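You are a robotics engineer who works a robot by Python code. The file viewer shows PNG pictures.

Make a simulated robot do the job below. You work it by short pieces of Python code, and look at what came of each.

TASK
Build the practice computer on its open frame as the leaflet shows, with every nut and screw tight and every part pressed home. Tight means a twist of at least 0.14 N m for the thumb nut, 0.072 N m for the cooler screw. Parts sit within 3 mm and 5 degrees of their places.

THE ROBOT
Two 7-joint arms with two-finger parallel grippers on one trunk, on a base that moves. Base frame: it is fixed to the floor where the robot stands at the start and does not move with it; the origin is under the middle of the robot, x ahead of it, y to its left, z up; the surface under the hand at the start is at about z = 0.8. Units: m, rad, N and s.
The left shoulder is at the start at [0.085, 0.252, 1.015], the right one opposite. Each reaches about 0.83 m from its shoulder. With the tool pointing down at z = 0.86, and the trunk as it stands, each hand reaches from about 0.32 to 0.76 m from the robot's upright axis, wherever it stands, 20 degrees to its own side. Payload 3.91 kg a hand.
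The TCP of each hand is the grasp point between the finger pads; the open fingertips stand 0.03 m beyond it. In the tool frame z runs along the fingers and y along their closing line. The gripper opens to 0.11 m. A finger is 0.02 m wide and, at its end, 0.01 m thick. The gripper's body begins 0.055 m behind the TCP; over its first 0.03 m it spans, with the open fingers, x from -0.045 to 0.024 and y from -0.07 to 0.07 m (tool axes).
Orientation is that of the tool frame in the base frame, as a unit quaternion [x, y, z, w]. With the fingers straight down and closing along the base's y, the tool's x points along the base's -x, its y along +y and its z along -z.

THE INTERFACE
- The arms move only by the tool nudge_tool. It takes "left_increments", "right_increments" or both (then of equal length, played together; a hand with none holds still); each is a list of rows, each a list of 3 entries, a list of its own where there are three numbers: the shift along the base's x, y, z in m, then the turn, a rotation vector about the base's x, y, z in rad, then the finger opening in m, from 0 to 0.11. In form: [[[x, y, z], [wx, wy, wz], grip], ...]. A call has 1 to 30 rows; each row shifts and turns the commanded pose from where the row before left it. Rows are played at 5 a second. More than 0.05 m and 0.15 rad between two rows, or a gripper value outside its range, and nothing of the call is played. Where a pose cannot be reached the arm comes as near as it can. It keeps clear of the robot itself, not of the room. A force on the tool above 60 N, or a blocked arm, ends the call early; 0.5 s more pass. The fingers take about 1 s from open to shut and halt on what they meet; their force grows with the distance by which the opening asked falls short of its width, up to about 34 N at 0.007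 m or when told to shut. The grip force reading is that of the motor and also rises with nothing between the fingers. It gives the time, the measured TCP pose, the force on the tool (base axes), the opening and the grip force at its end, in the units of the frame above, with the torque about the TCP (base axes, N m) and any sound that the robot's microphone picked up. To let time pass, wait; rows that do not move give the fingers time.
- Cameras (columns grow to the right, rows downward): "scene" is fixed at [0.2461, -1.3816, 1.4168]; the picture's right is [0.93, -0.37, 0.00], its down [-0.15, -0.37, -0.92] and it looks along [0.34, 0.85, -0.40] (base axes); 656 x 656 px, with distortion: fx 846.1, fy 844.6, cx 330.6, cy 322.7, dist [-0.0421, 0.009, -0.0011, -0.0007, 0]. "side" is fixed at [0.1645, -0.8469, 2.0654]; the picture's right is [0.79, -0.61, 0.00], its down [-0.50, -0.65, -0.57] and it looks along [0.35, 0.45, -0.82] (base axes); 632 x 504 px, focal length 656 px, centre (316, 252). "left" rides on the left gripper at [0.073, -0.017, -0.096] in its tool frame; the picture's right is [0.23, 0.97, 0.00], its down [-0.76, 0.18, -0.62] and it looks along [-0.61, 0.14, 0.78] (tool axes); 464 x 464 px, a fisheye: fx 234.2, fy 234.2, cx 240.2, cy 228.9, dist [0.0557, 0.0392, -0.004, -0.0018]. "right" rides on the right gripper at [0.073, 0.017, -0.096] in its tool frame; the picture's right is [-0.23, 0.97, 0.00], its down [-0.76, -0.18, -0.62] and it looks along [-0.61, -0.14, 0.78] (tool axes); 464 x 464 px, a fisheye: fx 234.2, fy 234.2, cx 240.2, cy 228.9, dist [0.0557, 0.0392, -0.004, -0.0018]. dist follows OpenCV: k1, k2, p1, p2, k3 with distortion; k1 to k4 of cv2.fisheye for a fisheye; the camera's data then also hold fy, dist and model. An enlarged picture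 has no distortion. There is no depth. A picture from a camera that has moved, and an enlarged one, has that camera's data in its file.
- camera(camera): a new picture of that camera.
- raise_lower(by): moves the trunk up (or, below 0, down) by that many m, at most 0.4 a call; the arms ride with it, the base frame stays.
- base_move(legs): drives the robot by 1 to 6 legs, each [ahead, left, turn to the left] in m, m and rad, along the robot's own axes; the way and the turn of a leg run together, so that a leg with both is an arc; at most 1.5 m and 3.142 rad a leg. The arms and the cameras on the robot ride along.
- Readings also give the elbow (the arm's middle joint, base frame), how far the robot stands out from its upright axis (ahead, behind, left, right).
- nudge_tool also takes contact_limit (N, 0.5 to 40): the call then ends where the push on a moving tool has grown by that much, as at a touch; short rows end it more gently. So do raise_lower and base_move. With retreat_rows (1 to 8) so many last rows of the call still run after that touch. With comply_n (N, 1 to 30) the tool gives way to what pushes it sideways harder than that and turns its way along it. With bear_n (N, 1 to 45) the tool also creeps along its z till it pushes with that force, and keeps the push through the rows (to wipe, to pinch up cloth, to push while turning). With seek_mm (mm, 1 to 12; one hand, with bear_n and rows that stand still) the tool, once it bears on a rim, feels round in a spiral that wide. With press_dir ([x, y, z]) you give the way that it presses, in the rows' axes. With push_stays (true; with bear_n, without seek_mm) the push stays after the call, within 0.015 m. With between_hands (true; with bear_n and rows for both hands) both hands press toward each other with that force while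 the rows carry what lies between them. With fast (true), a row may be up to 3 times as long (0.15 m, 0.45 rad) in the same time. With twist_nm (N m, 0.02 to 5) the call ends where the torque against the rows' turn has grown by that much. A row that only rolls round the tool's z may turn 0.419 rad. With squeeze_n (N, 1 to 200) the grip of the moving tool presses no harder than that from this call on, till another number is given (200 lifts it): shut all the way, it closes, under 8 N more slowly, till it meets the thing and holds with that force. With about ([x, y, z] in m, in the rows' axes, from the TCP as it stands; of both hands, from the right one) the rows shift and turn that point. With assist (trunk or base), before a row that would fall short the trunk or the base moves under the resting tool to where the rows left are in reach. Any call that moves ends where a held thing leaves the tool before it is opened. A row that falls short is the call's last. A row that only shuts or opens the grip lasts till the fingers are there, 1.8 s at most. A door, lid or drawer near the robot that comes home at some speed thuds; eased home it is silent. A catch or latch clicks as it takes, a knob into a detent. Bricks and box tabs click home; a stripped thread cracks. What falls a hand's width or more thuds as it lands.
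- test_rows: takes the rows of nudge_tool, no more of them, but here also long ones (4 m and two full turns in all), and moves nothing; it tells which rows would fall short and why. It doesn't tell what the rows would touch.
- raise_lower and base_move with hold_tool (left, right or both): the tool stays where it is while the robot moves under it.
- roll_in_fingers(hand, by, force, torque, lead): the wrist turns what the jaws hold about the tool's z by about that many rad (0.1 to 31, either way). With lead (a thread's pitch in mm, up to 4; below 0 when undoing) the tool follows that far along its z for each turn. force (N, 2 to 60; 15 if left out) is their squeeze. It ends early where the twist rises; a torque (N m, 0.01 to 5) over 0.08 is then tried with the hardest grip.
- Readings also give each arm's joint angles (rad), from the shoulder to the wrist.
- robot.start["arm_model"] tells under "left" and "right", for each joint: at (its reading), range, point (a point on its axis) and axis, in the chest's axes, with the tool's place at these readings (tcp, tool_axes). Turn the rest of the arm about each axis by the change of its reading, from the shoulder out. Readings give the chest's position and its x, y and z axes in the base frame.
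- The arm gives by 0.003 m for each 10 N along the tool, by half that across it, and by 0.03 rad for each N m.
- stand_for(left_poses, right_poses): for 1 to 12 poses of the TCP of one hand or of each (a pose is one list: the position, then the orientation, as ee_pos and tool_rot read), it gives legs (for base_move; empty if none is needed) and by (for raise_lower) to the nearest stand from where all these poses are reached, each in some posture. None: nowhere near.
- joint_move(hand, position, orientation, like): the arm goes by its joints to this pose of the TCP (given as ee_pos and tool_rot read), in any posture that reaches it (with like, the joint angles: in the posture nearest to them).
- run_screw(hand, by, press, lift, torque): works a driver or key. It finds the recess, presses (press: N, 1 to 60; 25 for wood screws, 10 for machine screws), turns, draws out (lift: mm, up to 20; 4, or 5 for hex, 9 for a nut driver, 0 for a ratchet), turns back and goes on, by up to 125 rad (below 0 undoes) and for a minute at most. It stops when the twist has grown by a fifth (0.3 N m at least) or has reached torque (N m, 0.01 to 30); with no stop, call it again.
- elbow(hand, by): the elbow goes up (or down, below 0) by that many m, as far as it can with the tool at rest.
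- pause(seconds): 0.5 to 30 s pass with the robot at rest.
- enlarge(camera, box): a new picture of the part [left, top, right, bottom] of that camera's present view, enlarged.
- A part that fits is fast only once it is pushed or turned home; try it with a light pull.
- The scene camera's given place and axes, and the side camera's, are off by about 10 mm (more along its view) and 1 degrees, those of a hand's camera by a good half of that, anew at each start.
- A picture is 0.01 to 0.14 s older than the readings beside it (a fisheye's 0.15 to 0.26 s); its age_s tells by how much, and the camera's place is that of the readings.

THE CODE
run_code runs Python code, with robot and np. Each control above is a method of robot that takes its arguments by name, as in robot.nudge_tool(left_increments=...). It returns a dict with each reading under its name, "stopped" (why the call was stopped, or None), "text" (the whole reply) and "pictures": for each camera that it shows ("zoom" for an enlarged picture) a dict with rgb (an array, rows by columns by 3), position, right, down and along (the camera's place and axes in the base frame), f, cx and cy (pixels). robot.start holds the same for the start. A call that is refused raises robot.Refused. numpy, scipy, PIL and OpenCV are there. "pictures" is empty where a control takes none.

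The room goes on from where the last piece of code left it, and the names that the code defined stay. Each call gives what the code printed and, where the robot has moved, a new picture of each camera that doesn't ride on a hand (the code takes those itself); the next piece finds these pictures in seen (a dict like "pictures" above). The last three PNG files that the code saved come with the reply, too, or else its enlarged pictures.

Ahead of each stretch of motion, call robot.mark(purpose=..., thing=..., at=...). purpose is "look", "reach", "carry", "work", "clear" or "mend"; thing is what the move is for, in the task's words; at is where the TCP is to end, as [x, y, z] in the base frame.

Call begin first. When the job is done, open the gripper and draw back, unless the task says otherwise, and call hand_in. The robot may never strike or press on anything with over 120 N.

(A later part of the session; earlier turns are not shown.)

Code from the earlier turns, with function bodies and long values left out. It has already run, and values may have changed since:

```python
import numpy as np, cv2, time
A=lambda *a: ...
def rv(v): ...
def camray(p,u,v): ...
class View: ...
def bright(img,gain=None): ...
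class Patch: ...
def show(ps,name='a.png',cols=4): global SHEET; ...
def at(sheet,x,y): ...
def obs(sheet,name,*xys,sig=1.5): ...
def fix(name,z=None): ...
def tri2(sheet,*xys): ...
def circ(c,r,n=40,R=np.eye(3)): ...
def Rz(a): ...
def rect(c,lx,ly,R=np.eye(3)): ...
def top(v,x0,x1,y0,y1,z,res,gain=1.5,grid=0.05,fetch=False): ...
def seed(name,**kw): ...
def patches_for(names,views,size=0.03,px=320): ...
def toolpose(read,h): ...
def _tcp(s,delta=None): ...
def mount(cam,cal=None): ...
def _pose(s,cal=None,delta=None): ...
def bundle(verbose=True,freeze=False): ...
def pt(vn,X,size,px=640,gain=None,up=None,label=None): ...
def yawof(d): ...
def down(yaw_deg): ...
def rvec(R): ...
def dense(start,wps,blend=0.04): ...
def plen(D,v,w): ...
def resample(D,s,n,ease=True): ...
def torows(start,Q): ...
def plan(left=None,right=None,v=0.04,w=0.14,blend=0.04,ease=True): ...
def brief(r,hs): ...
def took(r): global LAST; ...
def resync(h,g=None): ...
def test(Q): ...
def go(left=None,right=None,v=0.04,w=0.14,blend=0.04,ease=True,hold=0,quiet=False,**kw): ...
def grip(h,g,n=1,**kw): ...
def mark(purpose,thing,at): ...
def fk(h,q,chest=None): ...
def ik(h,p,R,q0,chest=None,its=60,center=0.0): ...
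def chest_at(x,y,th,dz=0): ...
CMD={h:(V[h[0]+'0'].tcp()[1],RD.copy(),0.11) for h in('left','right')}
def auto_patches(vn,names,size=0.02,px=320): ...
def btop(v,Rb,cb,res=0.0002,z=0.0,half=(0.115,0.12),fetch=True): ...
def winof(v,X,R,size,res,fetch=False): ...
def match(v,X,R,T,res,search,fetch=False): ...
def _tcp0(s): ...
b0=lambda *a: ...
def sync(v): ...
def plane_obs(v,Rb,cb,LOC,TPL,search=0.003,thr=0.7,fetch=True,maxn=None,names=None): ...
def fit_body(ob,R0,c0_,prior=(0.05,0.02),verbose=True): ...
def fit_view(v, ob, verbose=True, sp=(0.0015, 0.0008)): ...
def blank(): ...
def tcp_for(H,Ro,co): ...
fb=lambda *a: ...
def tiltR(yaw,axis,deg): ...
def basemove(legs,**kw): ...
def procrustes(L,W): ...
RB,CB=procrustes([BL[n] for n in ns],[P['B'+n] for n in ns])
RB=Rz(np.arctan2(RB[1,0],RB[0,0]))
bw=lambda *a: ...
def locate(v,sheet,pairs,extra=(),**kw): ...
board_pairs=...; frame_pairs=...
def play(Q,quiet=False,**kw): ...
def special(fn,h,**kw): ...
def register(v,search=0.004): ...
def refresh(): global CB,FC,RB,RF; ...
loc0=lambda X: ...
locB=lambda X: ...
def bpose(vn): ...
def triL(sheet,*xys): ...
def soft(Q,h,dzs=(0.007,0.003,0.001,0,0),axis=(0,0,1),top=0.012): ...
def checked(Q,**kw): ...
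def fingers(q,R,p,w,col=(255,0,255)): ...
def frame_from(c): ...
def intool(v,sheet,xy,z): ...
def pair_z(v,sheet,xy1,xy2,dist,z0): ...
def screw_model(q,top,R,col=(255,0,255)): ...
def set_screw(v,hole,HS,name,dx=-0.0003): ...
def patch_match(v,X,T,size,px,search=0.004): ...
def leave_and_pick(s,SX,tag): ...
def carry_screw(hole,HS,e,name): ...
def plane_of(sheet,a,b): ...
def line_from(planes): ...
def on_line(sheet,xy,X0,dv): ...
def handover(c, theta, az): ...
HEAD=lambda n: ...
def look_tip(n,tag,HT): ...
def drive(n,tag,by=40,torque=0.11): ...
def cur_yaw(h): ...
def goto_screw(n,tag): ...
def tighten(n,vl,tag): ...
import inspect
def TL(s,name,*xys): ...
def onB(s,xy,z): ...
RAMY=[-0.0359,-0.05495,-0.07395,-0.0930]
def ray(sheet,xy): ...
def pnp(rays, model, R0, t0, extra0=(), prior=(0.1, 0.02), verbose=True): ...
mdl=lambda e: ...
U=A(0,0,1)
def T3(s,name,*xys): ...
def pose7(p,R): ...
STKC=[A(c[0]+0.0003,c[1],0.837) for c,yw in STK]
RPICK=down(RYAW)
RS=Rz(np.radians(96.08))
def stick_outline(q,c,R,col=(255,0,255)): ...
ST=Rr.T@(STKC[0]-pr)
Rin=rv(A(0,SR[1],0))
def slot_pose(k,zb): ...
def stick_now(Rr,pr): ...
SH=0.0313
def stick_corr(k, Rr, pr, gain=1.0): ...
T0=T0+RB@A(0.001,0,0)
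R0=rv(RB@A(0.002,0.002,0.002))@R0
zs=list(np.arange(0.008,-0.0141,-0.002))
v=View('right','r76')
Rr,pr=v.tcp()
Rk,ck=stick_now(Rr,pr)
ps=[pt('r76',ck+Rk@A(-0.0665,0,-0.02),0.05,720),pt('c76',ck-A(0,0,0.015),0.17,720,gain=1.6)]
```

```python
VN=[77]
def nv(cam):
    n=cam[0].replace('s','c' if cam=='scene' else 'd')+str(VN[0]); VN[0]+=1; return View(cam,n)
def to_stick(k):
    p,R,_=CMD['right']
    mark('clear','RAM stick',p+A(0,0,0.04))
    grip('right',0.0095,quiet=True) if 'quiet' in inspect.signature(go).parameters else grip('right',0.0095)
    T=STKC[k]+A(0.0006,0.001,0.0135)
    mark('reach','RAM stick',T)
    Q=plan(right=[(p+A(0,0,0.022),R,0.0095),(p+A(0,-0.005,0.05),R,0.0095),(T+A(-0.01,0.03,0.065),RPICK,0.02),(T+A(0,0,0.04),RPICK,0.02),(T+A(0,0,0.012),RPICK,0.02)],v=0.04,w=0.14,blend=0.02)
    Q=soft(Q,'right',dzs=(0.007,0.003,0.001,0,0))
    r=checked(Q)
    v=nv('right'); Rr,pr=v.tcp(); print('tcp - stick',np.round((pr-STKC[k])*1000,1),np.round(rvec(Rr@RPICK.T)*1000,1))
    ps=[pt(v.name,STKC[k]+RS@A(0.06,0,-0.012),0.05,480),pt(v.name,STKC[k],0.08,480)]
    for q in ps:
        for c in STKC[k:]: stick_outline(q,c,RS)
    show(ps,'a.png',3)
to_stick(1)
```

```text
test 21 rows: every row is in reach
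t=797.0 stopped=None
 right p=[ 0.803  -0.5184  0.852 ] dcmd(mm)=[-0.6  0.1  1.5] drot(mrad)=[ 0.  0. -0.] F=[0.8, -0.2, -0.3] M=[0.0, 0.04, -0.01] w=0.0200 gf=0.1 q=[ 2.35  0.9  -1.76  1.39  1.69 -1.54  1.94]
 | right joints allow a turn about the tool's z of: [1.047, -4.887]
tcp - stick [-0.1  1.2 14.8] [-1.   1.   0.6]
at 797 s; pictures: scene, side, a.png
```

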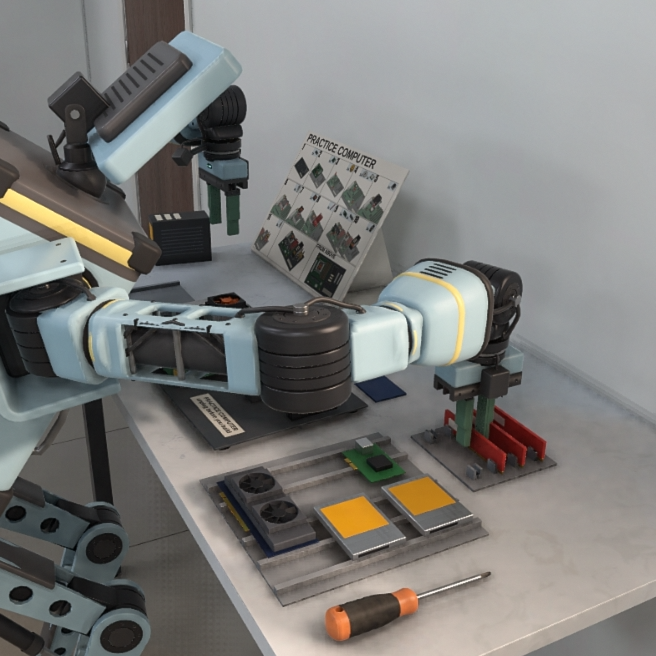

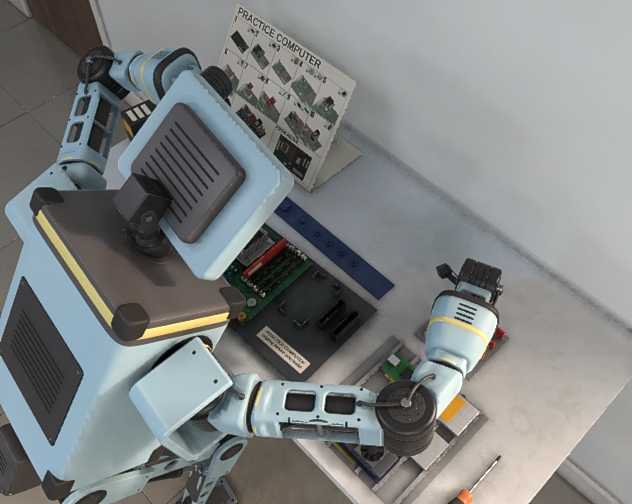

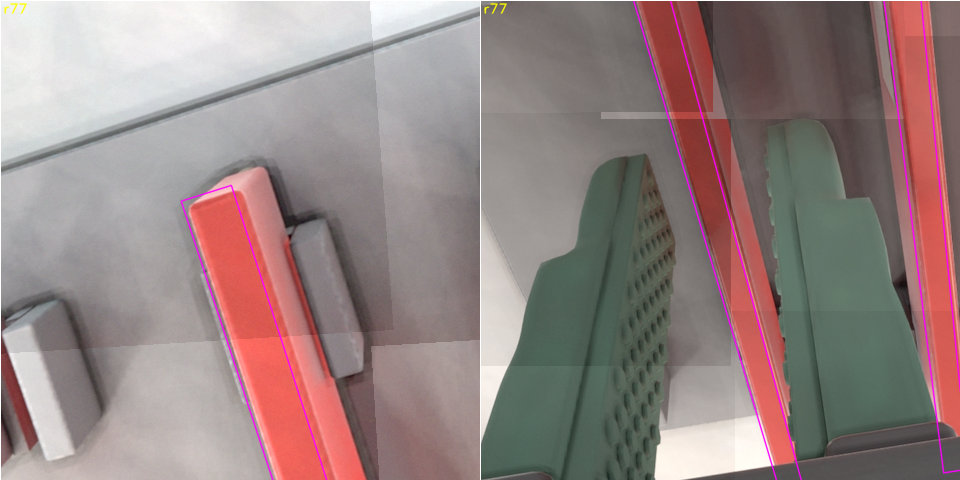

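```python
def carry_stick(k):
    global ST,Rin,Rr,pr
    grip('right',0.0)
    v=nv('right'); Rr,pr=v.tcp()
    ST=Rr.T@(STKC[k]-pr); ST[1]=0; SR=rvec(Rr.T@RPICK); Rin=rv(A(0,SR[1],0)); print(ST,SR)
    p,R,_=CMD['right']
    hov,Rs=slot_pose(k,0.0215)
    mark('carry','RAM stick',slot_pose(k,0.0027)[0])
    Q=plan(right=[(p+A(0,0,0.015),R,0.0),(p+A(0,0,0.07),R,0.0),(hov+A(0.012,-0.07,0.04),Rs,0.0),(hov+A(0,0,0.025),Rs,0.0),(hov+A(0,0,0.012),Rs,0.0)],v=0.04,w=0.14,blend=0.02)
    Q=soft(Q,'right',dzs=(0.007,0.003,0.001,0,0,0))
    # the stick's ends must be above the other sticks before it turns
    for p_,R_,g in Q['right'][:5]: print(np.round(p_,3),np.round(rvec(R_@R.T),2),'bottom',round(p_[2]-ST[2]-SH,3))
    checked(Q)
    look_stick()
def look_stick():
    global Rr,pr,Rk,ck
    v=nv('right'); fit_view(v,board_pairs(v)+frame_pairs(v)); Rr,pr=v.tcp()
    Rk,ck=stick_now(Rr,pr); print('bottom centre local',np.round((ck-Rk[:,2]*SH-CB)@RB*1000,2),'rot',np.round(rvec(RB.T@Rk)*1000,1))
    c=nv('scene')
    ps=[pt(v.name,ck+Rk@A(-0.0665,0,-0.01),0.03,720),pt(c.name,ck-A(0,0,0.015),0.17,720,gain=1.6)]
    for q in ps: stick_outline(q,ck,Rk)
    show(ps,'a.png',2)
carry_stick(1)
```

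```text
t=797.8 stopped=None
 right p=[ 0.8034 -0.5183  0.852 ] dcmd(mm)=[-0.2  0.2  1.5] drot(mrad)=[-1. -1. -0.] F=[0.6, -0.9, 0.3] M=[0.0, -0.05, -0.01] w=0.0042 gf=32.9 q=[ 2.35  0.9  -1.76  1.39  1.68 -1.53  1.94]
 | left_mean force: [-0.04, 0.18, -0.1] | right_mean force: [1.07, -0.11, 0.06] | right joints allow a turn about the tool's z of: [1.047, -4.887]
[-0.0009  0.      0.0148] [ 0.0008  0.0017 -0.0001]
[ 0.804 -0.518  0.866] [0. 0. 0.] bottom 0.82
[ 0.804 -0.518  0.897] [0. 0. 0.] bottom 0.851
[ 0.792 -0.501  0.921] [-0.   -0.    0.09] bottom 0.875
[ 0.775 -0.475  0.922] [-0.   -0.    0.23] bottom 0.876
[ 0.759 -0.449  0.923] [-0.   -0.    0.36] bottom 0.877
test 23 rows: every row is in reach
t=802.5 stopped=None
 right p=[ 0.5893 -0.1403  0.8944] dcmd(mm)=[-1.3 -0.5  1. ] drot(mrad)=[6. 2. 1.] F=[-0.1, -0.2, -0.1] M=[0.02, 0.02, 0.0] w=0.0042 gf=33.7 q=[ 2.43  0.27 -1.59  2.    1.81 -1.51  1.56]
 | left_mean force: [0.35, -0.22, 0.01] | right_mean force: [-0.11, -0.11, 0.01] | right joints allow a turn about the tool's z of: [1.571, -4.538]
r79 n 29 median mm 0.04 out 0 delta [ 1.3 -0.6 -0.4 -0.5 -0.1 -0.3] tcp [ 0.5898 -0.1404  0.8948] err vs cmd [-0.84 -0.56  1.37] [5.5 2.1 1.5]
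bottom centre local [ 35.28 -55.1   22.87] rot [5.7 1.2 1.5]
at 803 s; pictures: scene, side, a.png
```

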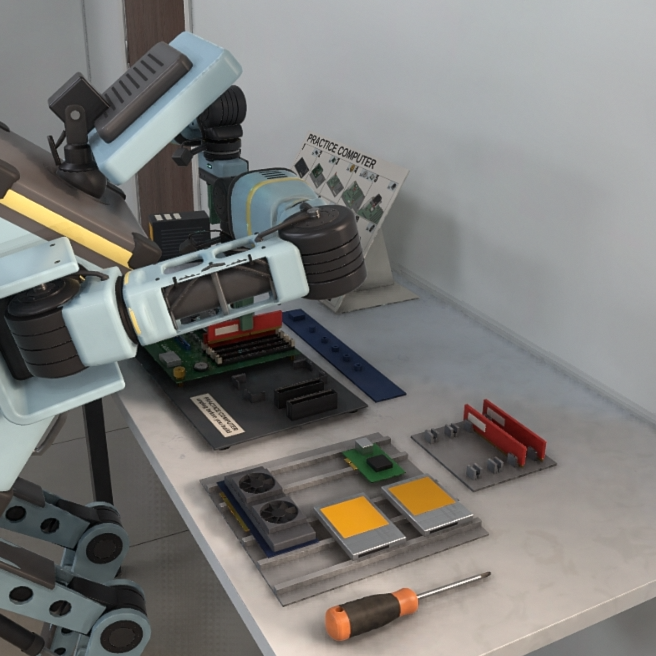

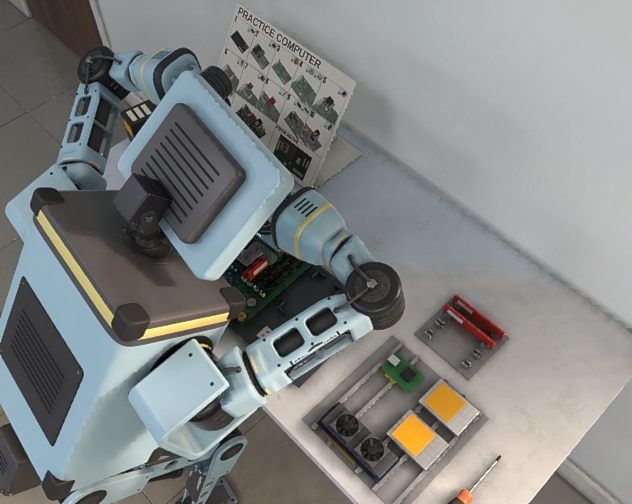

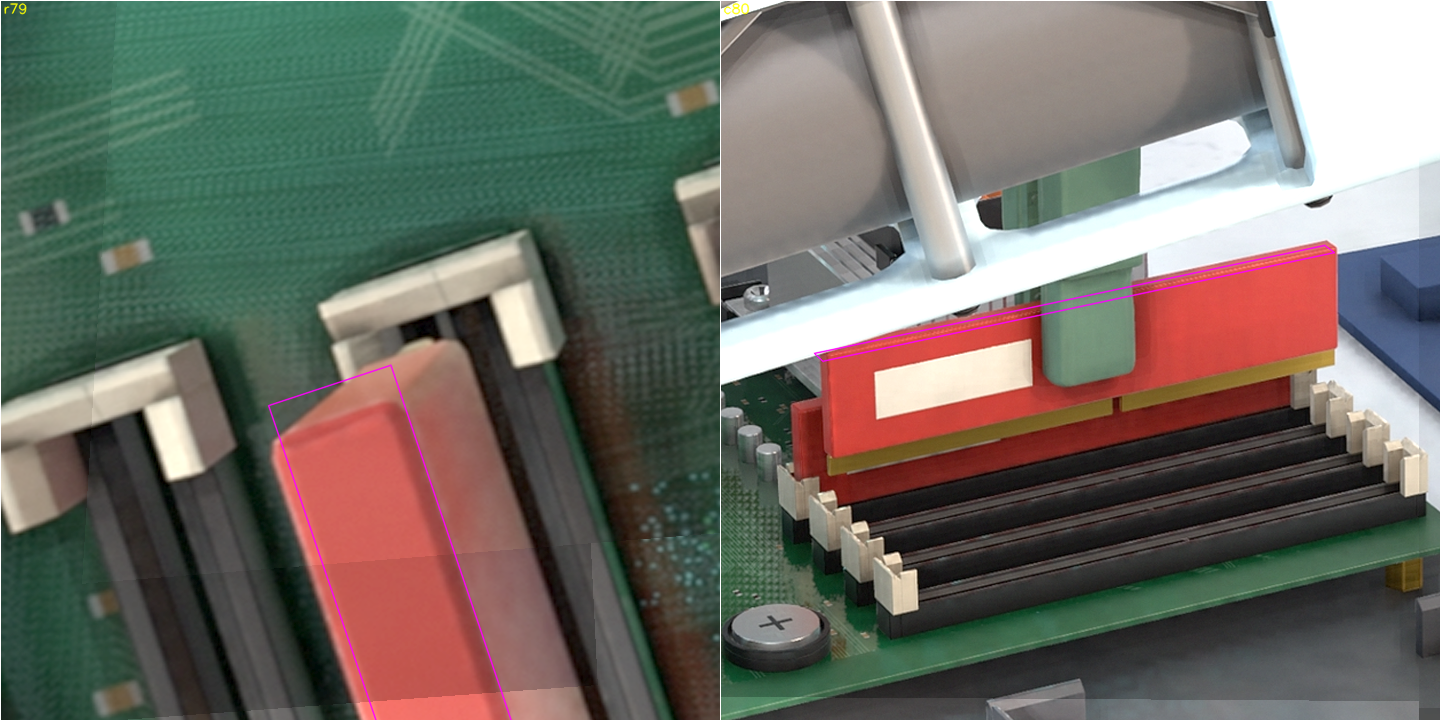

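```python
def press_stick(k,dx,lim=25.0):
    global T0,R0
    ST[0]-=dx
    T0,R0=stick_corr(k,Rr,pr,0.6); T0=T0+RB@A(0.0001,0,0)
    print('shift',np.round((T0-CMD['right'][0])@RB*1000,2))
    mark('work','RAM stick',T0+A(0,0,0.0027))
    zs=[0.0205]+list(np.arange(0.018,-0.0125,-0.003))
    r=play({'right':[(T0+A(0,0,z),R0,0.0) for z in zs]},contact_limit=lim)
    look_stick(); return r
r=press_stick(1,0.00105)
```

```text
shift [ -0.01   0.31 -22.87]
t=805.5 stopped=stopped in row 12 (right hand): the force on the tool changed by as much as was asked; the commanded pose now lies on the row's line, as far along as the tool got
 right p=[ 0.5898 -0.1387  0.8715] dcmd(mm)=[-0.8  0.8 -0.9] drot(mrad)=[-1.  1.  0.] F=[-2.4, 0.7, 0.7] M=[0.0, 0.04, -0.01] w=0.0042 gf=34.2 q=[ 2.39  0.26 -1.62  2.    1.76 -1.5   1.58]
 | right joints allow a turn about the tool's z of: [1.396, -4.538] | heard: snap | stopped in row 12 (right hand): the force on the tool changed by as much as was asked; the commanded pose now lies on the row's line, as far along as the tool got
r81 n 26 median mm 0.04 out 0 delta [ 1.5 -0.4  1.1 -0.3 -0.8 -0.1] tcp [ 0.5893 -0.1397  0.873 ] err vs cmd [-1.24 -0.18  0.54] [1.3 0.  0.9]
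bottom centre local [ 36.07 -54.71   1.1 ] rot [-2.1 -0.9  0. ]
at 806 s; pictures: scene, side, a.png
```

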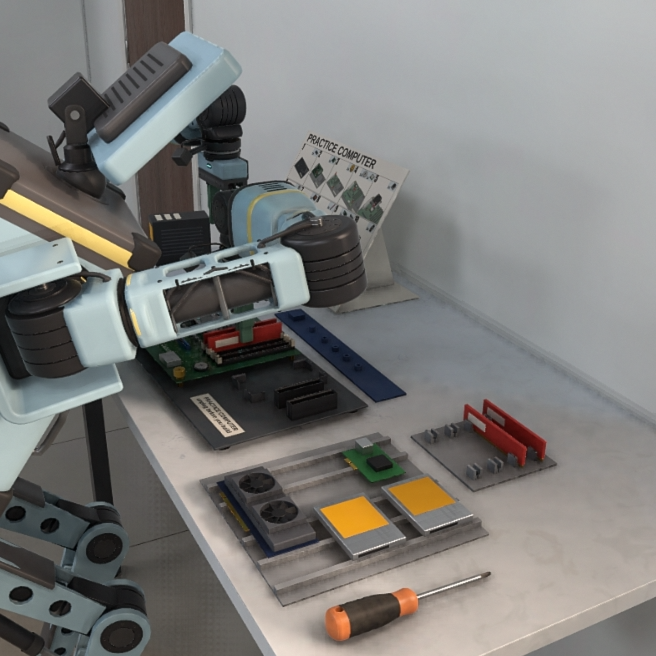

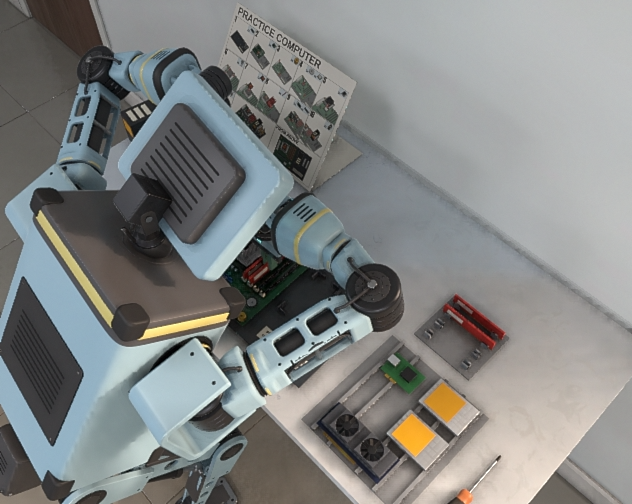

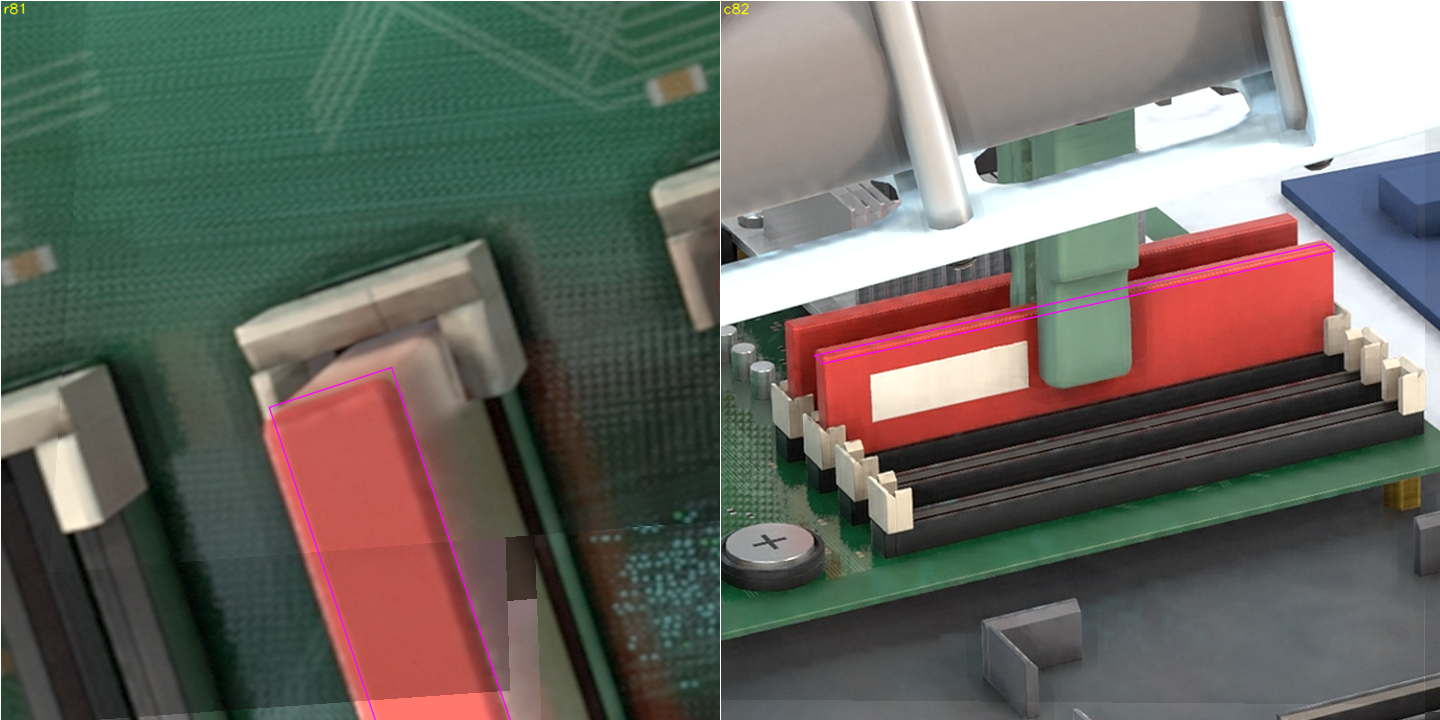

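```python
to_stick(2)
```

```text
test 21 rows: every row is in reach
t=810.5 stopped=None
 right p=[ 0.8391 -0.5146  0.8502] dcmd(mm)=[ 1.8  0.3 -0.3] drot(mrad)=[5. 3. 3.] F=[-1.0, -0.8, -1.2] M=[-0.01, -0.02, -0.04] w=0.0197 gf=0.0 q=[ 2.33  0.78 -1.76  1.18  1.71 -1.53  1.85]
 | right joints allow a turn about the tool's z of: [1.047, -4.712]
tcp - stick [ 1.9  0.8 14.1] [4.1 2.7 2.1]
at 811 s; pictures: scene, side, a.png
```

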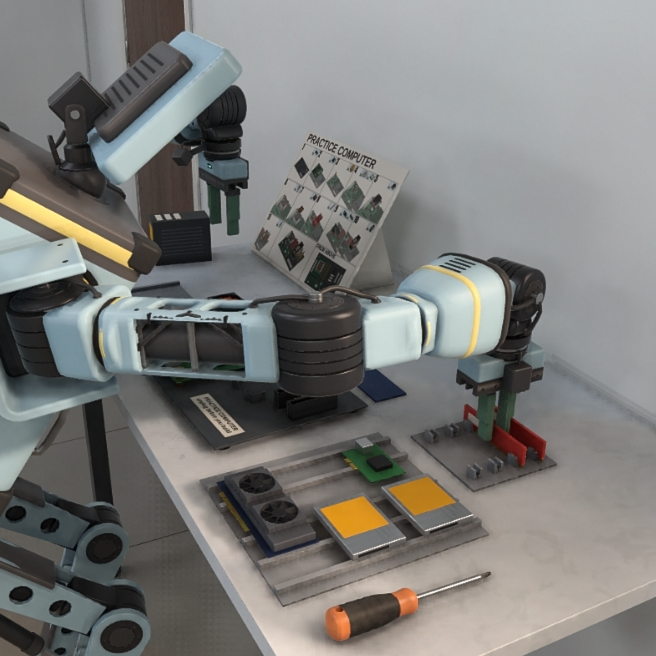

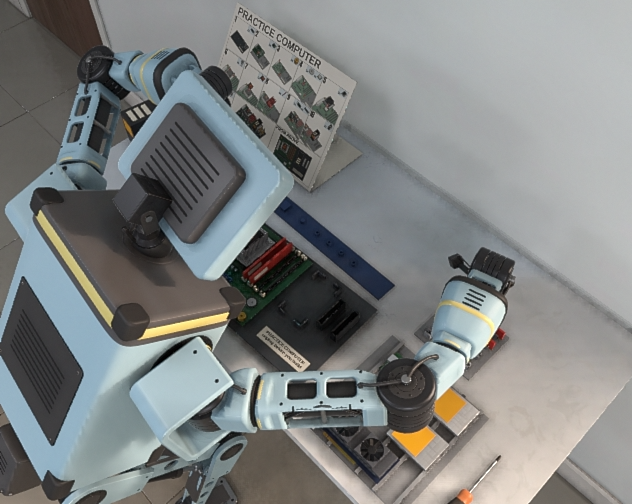

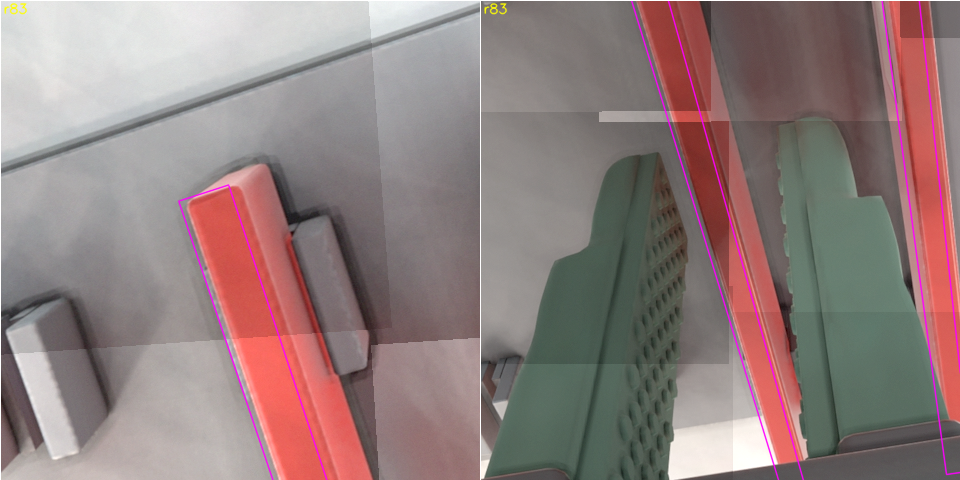

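```python
carry_stick(2)
```

```text
t=811.1 stopped=None
 right p=[ 0.8388 -0.5148  0.8501] dcmd(mm)=[ 1.5  0.1 -0.4] drot(mrad)=[5. 6. 3.] F=[-0.9, -0.7, 0.2] M=[-0.03, 0.03, 0.01] w=0.0045 gf=34.4 q=[ 2.33  0.78 -1.76  1.18  1.71 -1.54  1.85]
 | left_mean force: [0.26, -0.24, 0.21] | right_mean force: [-0.43, 0.1, -0.01] | right joints allow a turn about the tool's z of: [1.047, -4.712]
[-0.0006  0.      0.0141] [-0.0041 -0.0042  0.002 ]
[ 0.837 -0.515  0.866] [0. 0. 0.] bottom 0.821
[ 0.837 -0.515  0.897] [0. 0. 0.] bottom 0.852
[ 0.824 -0.499  0.921] [0.   0.   0.09] bottom 0.876
[ 0.805 -0.475  0.922] [0.   0.   0.23] bottom 0.877
[ 0.786 -0.451  0.923] [0.   0.   0.36] bottom 0.878
test 23 rows: every row is in reach
t=815.8 stopped=None
 right p=[ 0.5914 -0.1594  0.8928] dcmd(mm)=[-2.6 -0.9  0.1] drot(mrad)=[0. 2. 3.] F=[0.1, -0.3, -0.6] M=[-0.02, -0.03, -0.02] w=0.0045 gf=33.5 q=[ 2.42  0.32 -1.59  2.03  1.8  -1.52  1.54]
 | left_mean force: [-0.5, 0.59, 0.23] | right_mean force: [-0.15, 0.12, -0.07] | right joints allow a turn about the tool's z of: [1.745, -4.538]
r85 n 28 median mm 0.04 out 0 delta [ 1.  -0.5 -0.2  0.1 -0.4 -0.1] tcp [ 0.5925 -0.1593  0.8933] err vs cmd [-1.52 -0.79  0.6 ] [ 2.2 -0.4  1.6]
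bottom centre local [ 34.65 -74.39  22.1 ] rot [ 2.1 -0.7  1.6]
at 816 s; pictures: scene, side, a.png
```

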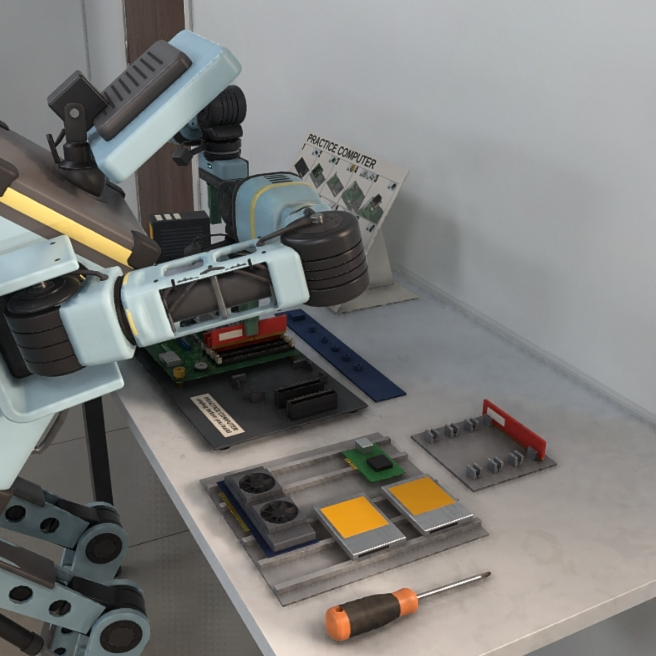

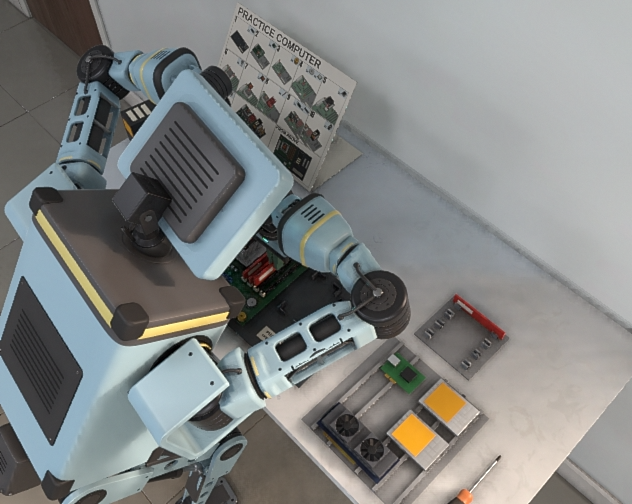

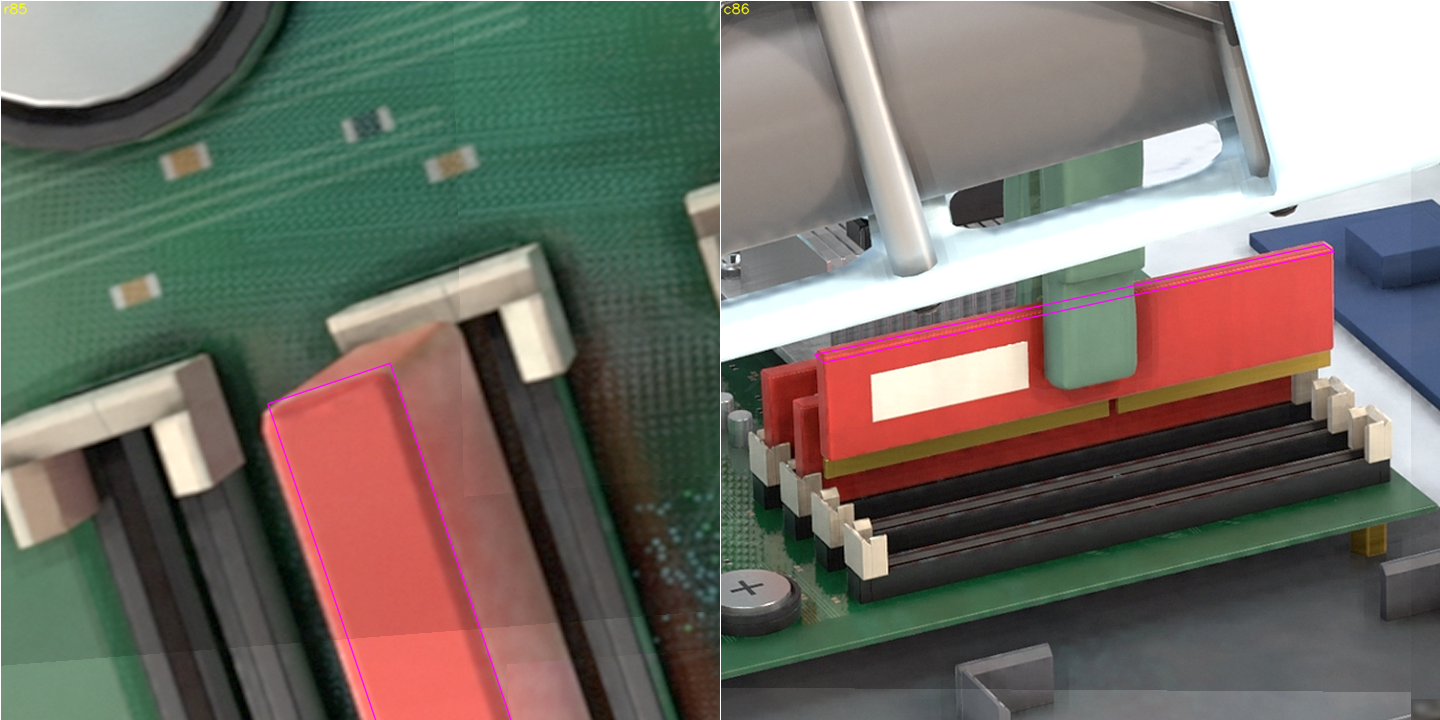

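```python
r=press_stick(2,0.0)
```

```text
shift [  1.72   0.5  -22.1 ]
t=818.9 stopped=stopped in row 12 (right hand): the force on the tool changed by as much as was asked; the commanded pose now lies on the row's line, as far along as the tool got
 right p=[ 0.5938 -0.1581  0.8727] dcmd(mm)=[-1.9 -0.4  0.9] drot(mrad)=[-2. -1.  0.] F=[-3.9, -2.5, 0.8] M=[-0.02, -0.04, 0.01] w=0.0045 gf=33.8 q=[ 2.4   0.32 -1.63  2.03  1.77 -1.48  1.54]
 | right joints allow a turn about the tool's z of: [1.745, -4.538] | heard: snap | stopped in row 12 (right hand): the force on the tool changed by as much as was asked; the commanded pose now lies on the row's line, as far along as the tool got
r87 n 22 median mm 0.05 out 0 delta [ 1.4 -0.7  1.  -0.2 -0.6 -0.2] tcp [ 0.5938 -0.1582  0.8724] err vs cmd [-1.84 -0.4   0.53] [-0.1 -1.   0.3]
bottom centre local [ 36.11 -73.63   1.16] rot [-1.5 -0.5 -0.6]
at 819 s; pictures: scene, side, a.png
```

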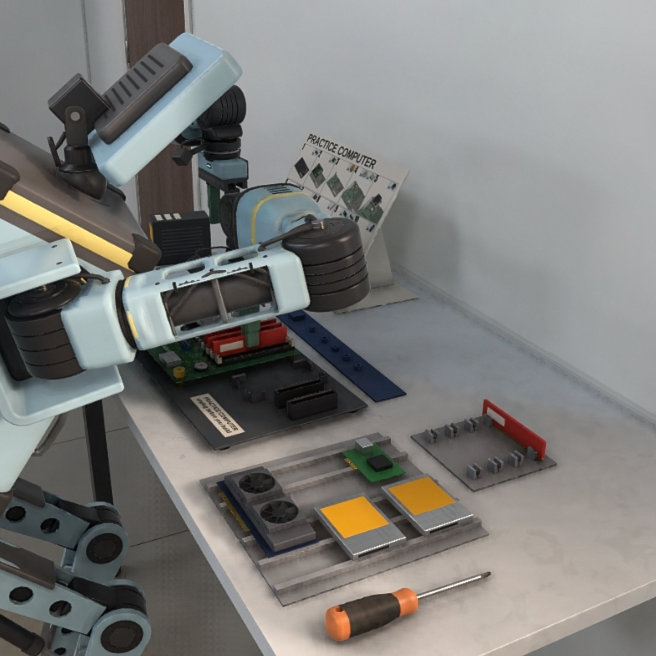

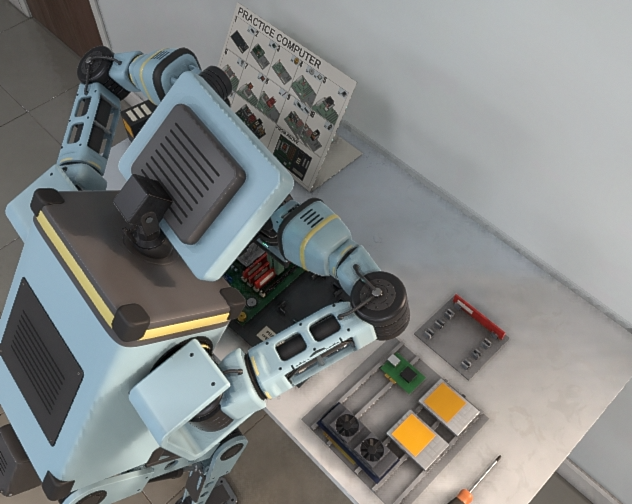

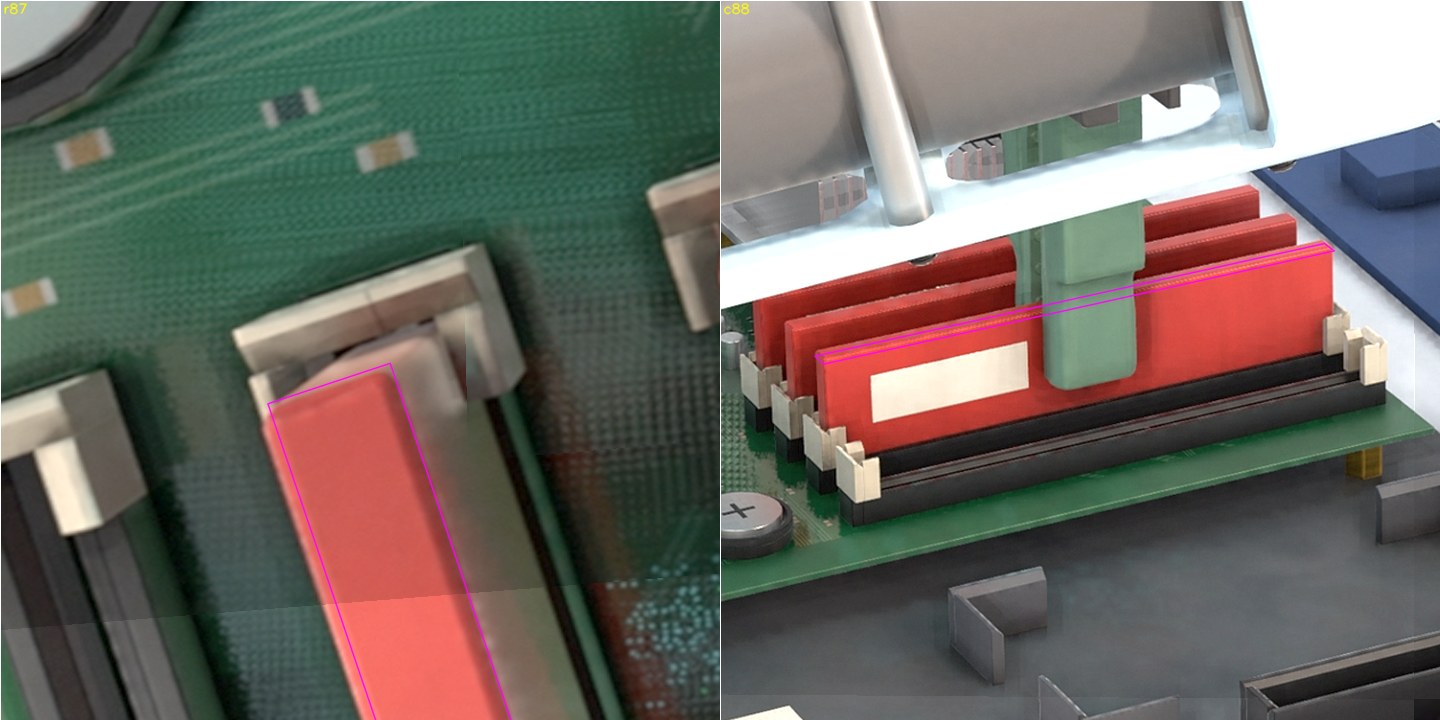

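```python
to_stick(3)
```

```text
test 21 rows: every row is in reach
t=824.3 stopped=None
 right p=[ 0.8709 -0.5113  0.8504] dcmd(mm)=[-0.1 -0.  -0.1] drot(mrad)=[ 5.  3. -0.] F=[-0.7, -0.3, -1.4] M=[0.0, -0.02, 0.0] w=0.0207 gf=0.1 q=[ 2.31  0.66 -1.77  0.95  1.73 -1.54  1.75]
 | right joints allow a turn about the tool's z of: [1.222, -4.712]
tcp - stick [ 0.4  0.9 13.5] [ 4.5  3.9 -2. ]
at 824 s; pictures: scene, side, a.png
```

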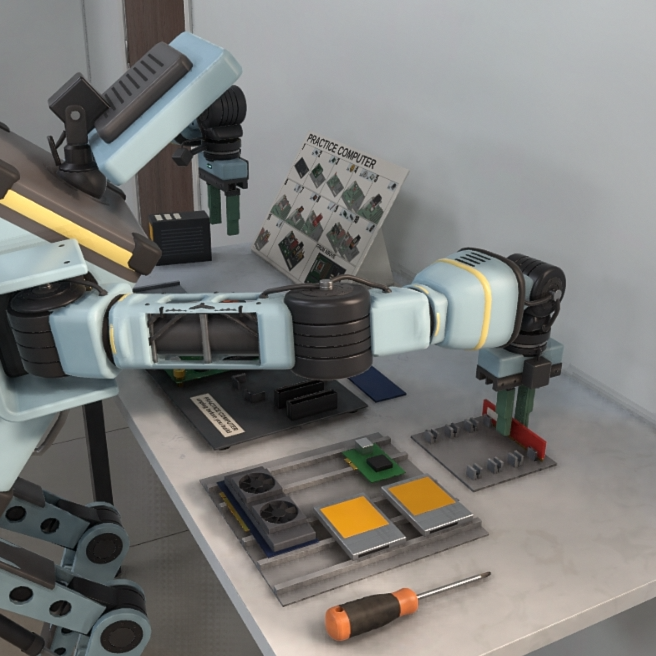

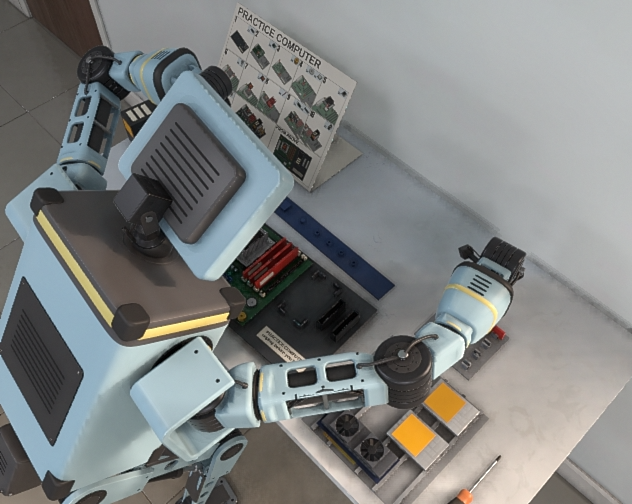

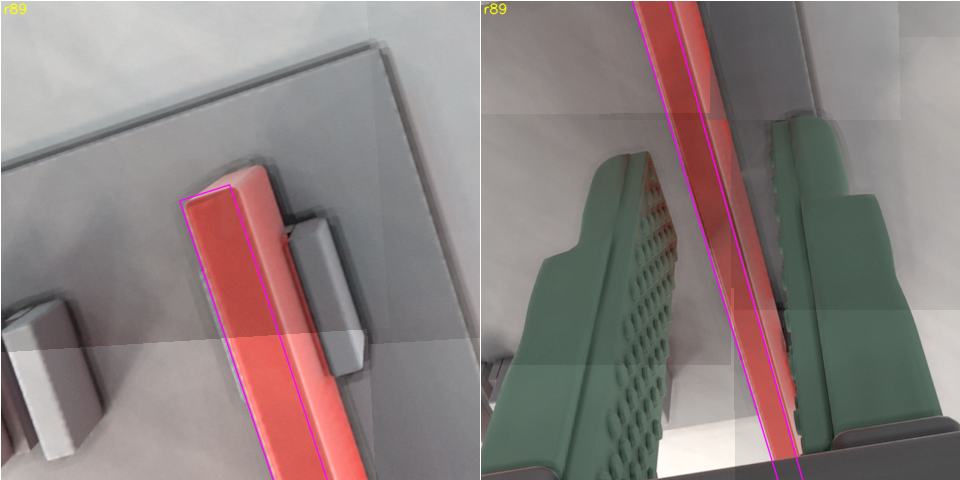

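```python
carry_stick(3)
```

```text
t=824.9 stopped=None
 right p=[ 0.8709 -0.5114  0.8503] dcmd(mm)=[-0.1 -0.1 -0.2] drot(mrad)=[ 5.  3. -0.] F=[0.3, -0.2, -0.5] M=[0.02, 0.0, -0.03] w=0.0042 gf=34.0 q=[ 2.31  0.66 -1.77  0.95  1.73 -1.54  1.75]
 | left_mean force: [0.24, -0.06, 0.02] | right_mean force: [-0.03, -0.16, -0.34] | right joints allow a turn about the tool's z of: [1.222, -4.712]
[-0.0009  0.      0.0134] [-0.0034 -0.005  -0.002 ]
[ 0.871 -0.511  0.866] [0. 0. 0.] bottom 0.821
[ 0.871 -0.511  0.897] [0. 0. 0.] bottom 0.853
[ 0.856 -0.497  0.921] [0.   0.   0.09] bottom 0.876
[ 0.834 -0.474  0.922] [0.   0.   0.23] bottom 0.877
[ 0.812 -0.452  0.923] [0.   0.   0.36] bottom 0.878
test 23 rows: every row is in reach
t=829.6 stopped=None
 right p=[ 0.5953 -0.1781  0.8925] dcmd(mm)=[-1.5 -0.7  0.5] drot(mrad)=[-2.  5. -3.] F=[-0.6, 0.8, 0.0] M=[0.0, 0.01, 0.0] w=0.0042 gf=33.8 q=[ 2.46  0.38 -1.61  2.06  1.83 -1.5   1.51]
 | left_mean force: [-0.33, -0.38, 0.06] | right_mean force: [0.3, -0.05, -0.69] | right joints allow a turn about the tool's z of: [1.745, -4.538]
r91 n 28 median mm 0.05 out 0 delta [ 2.  -0.7 -0.4  0.2 -0.3  0. ] tcp [ 0.5956 -0.1787  0.8927] err vs cmd [-1.24 -1.39  0.71] [ 1.7  2.7 -2.4]
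bottom centre local [ 34.7  -94.08  22.2 ] rot [ 2.1  2.4 -2.4]
at 830 s; pictures: scene, side, a.png
```

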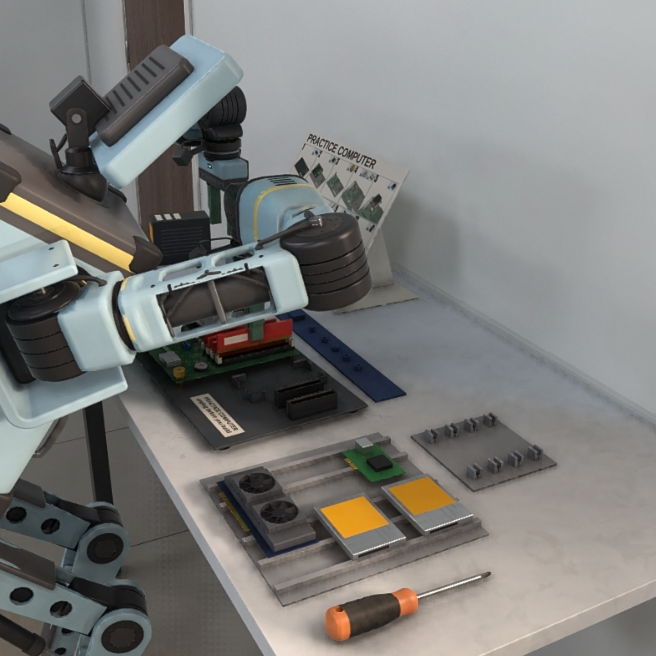

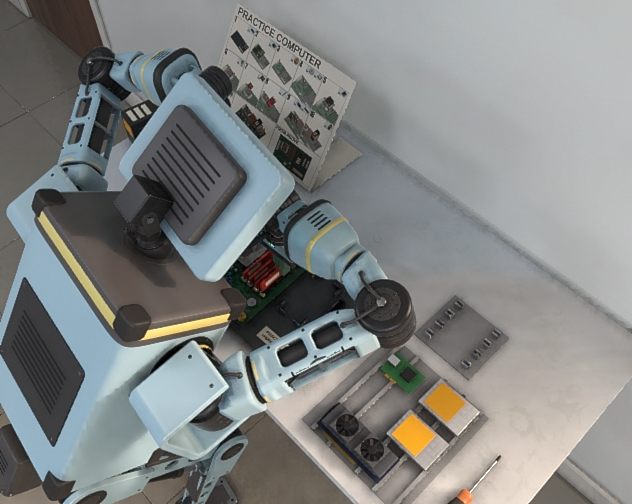

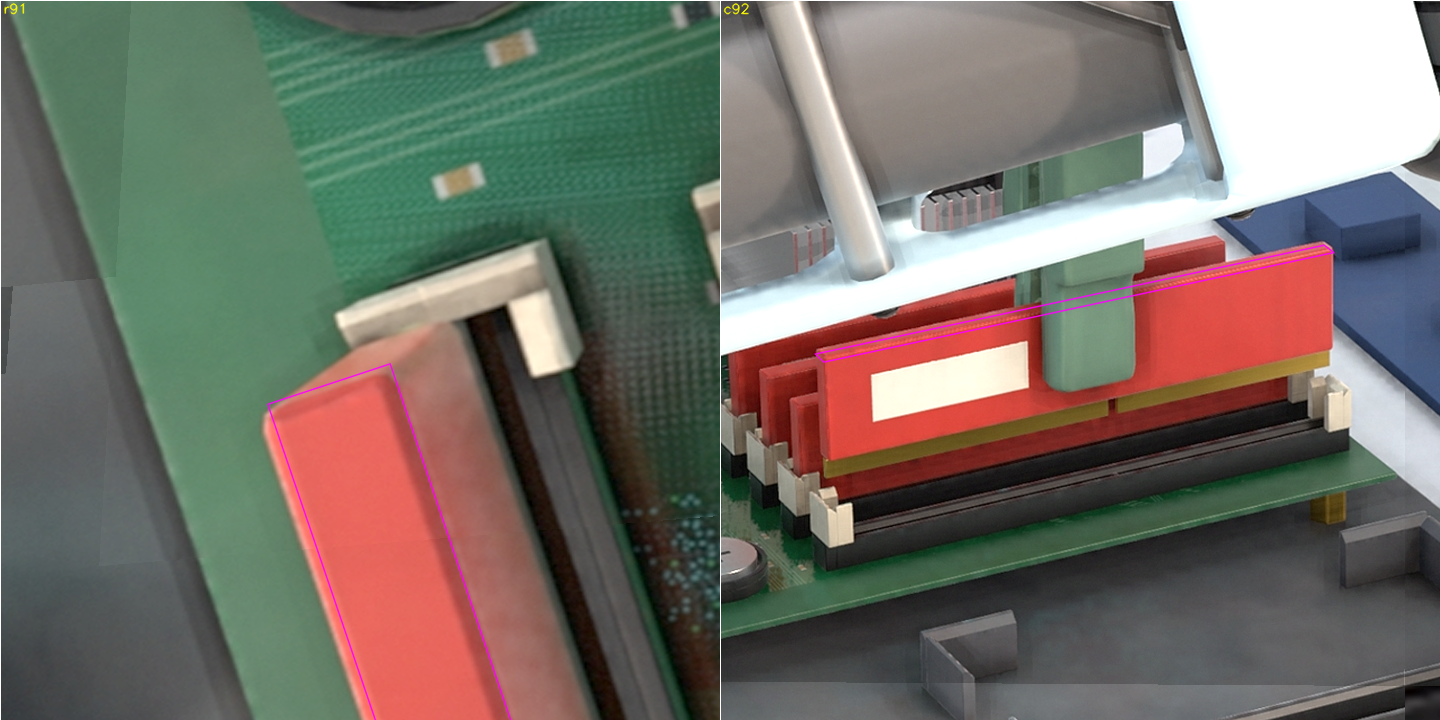

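```python
r=press_stick(3,0.0002)
```

```text
shift [  1.39   1.13 -22.2 ]
t=832.6 stopped=stopped in row 12 (right hand): the force on the tool changed by as much as was asked; the commanded pose now lies on the row's line, as far along as the tool got
 right p=[ 0.5964 -0.177   0.8717] dcmd(mm)=[-1.6 -1.   0.4] drot(mrad)=[-1.  1. -2.] F=[-0.1, -0.7, 1.1] M=[0.02, 0.0, 0.03] w=0.0042 gf=34.2 q=[ 2.41  0.38 -1.65  2.07  1.77 -1.48  1.52]
 | right joints allow a turn about the tool's z of: [1.745, -4.538] | heard: snap | stopped in row 12 (right hand): the force on the tool changed by as much as was asked; the commanded pose now lies on the row's line, as far along as the tool got
r93 n 20 median mm 0.04 out 0 delta [ 1.2 -0.3 -0.9 -0.1 -0.3 -0.2] tcp [ 0.5964 -0.177   0.8717] err vs cmd [-1.59 -1.02  0.43] [ 0.9  0.3 -3.5]
bottom centre local [ 36.17 -92.64   1.24] rot [-0.3 -1.3 -2. ]
at 833 s; pictures: scene, side, a.png
```

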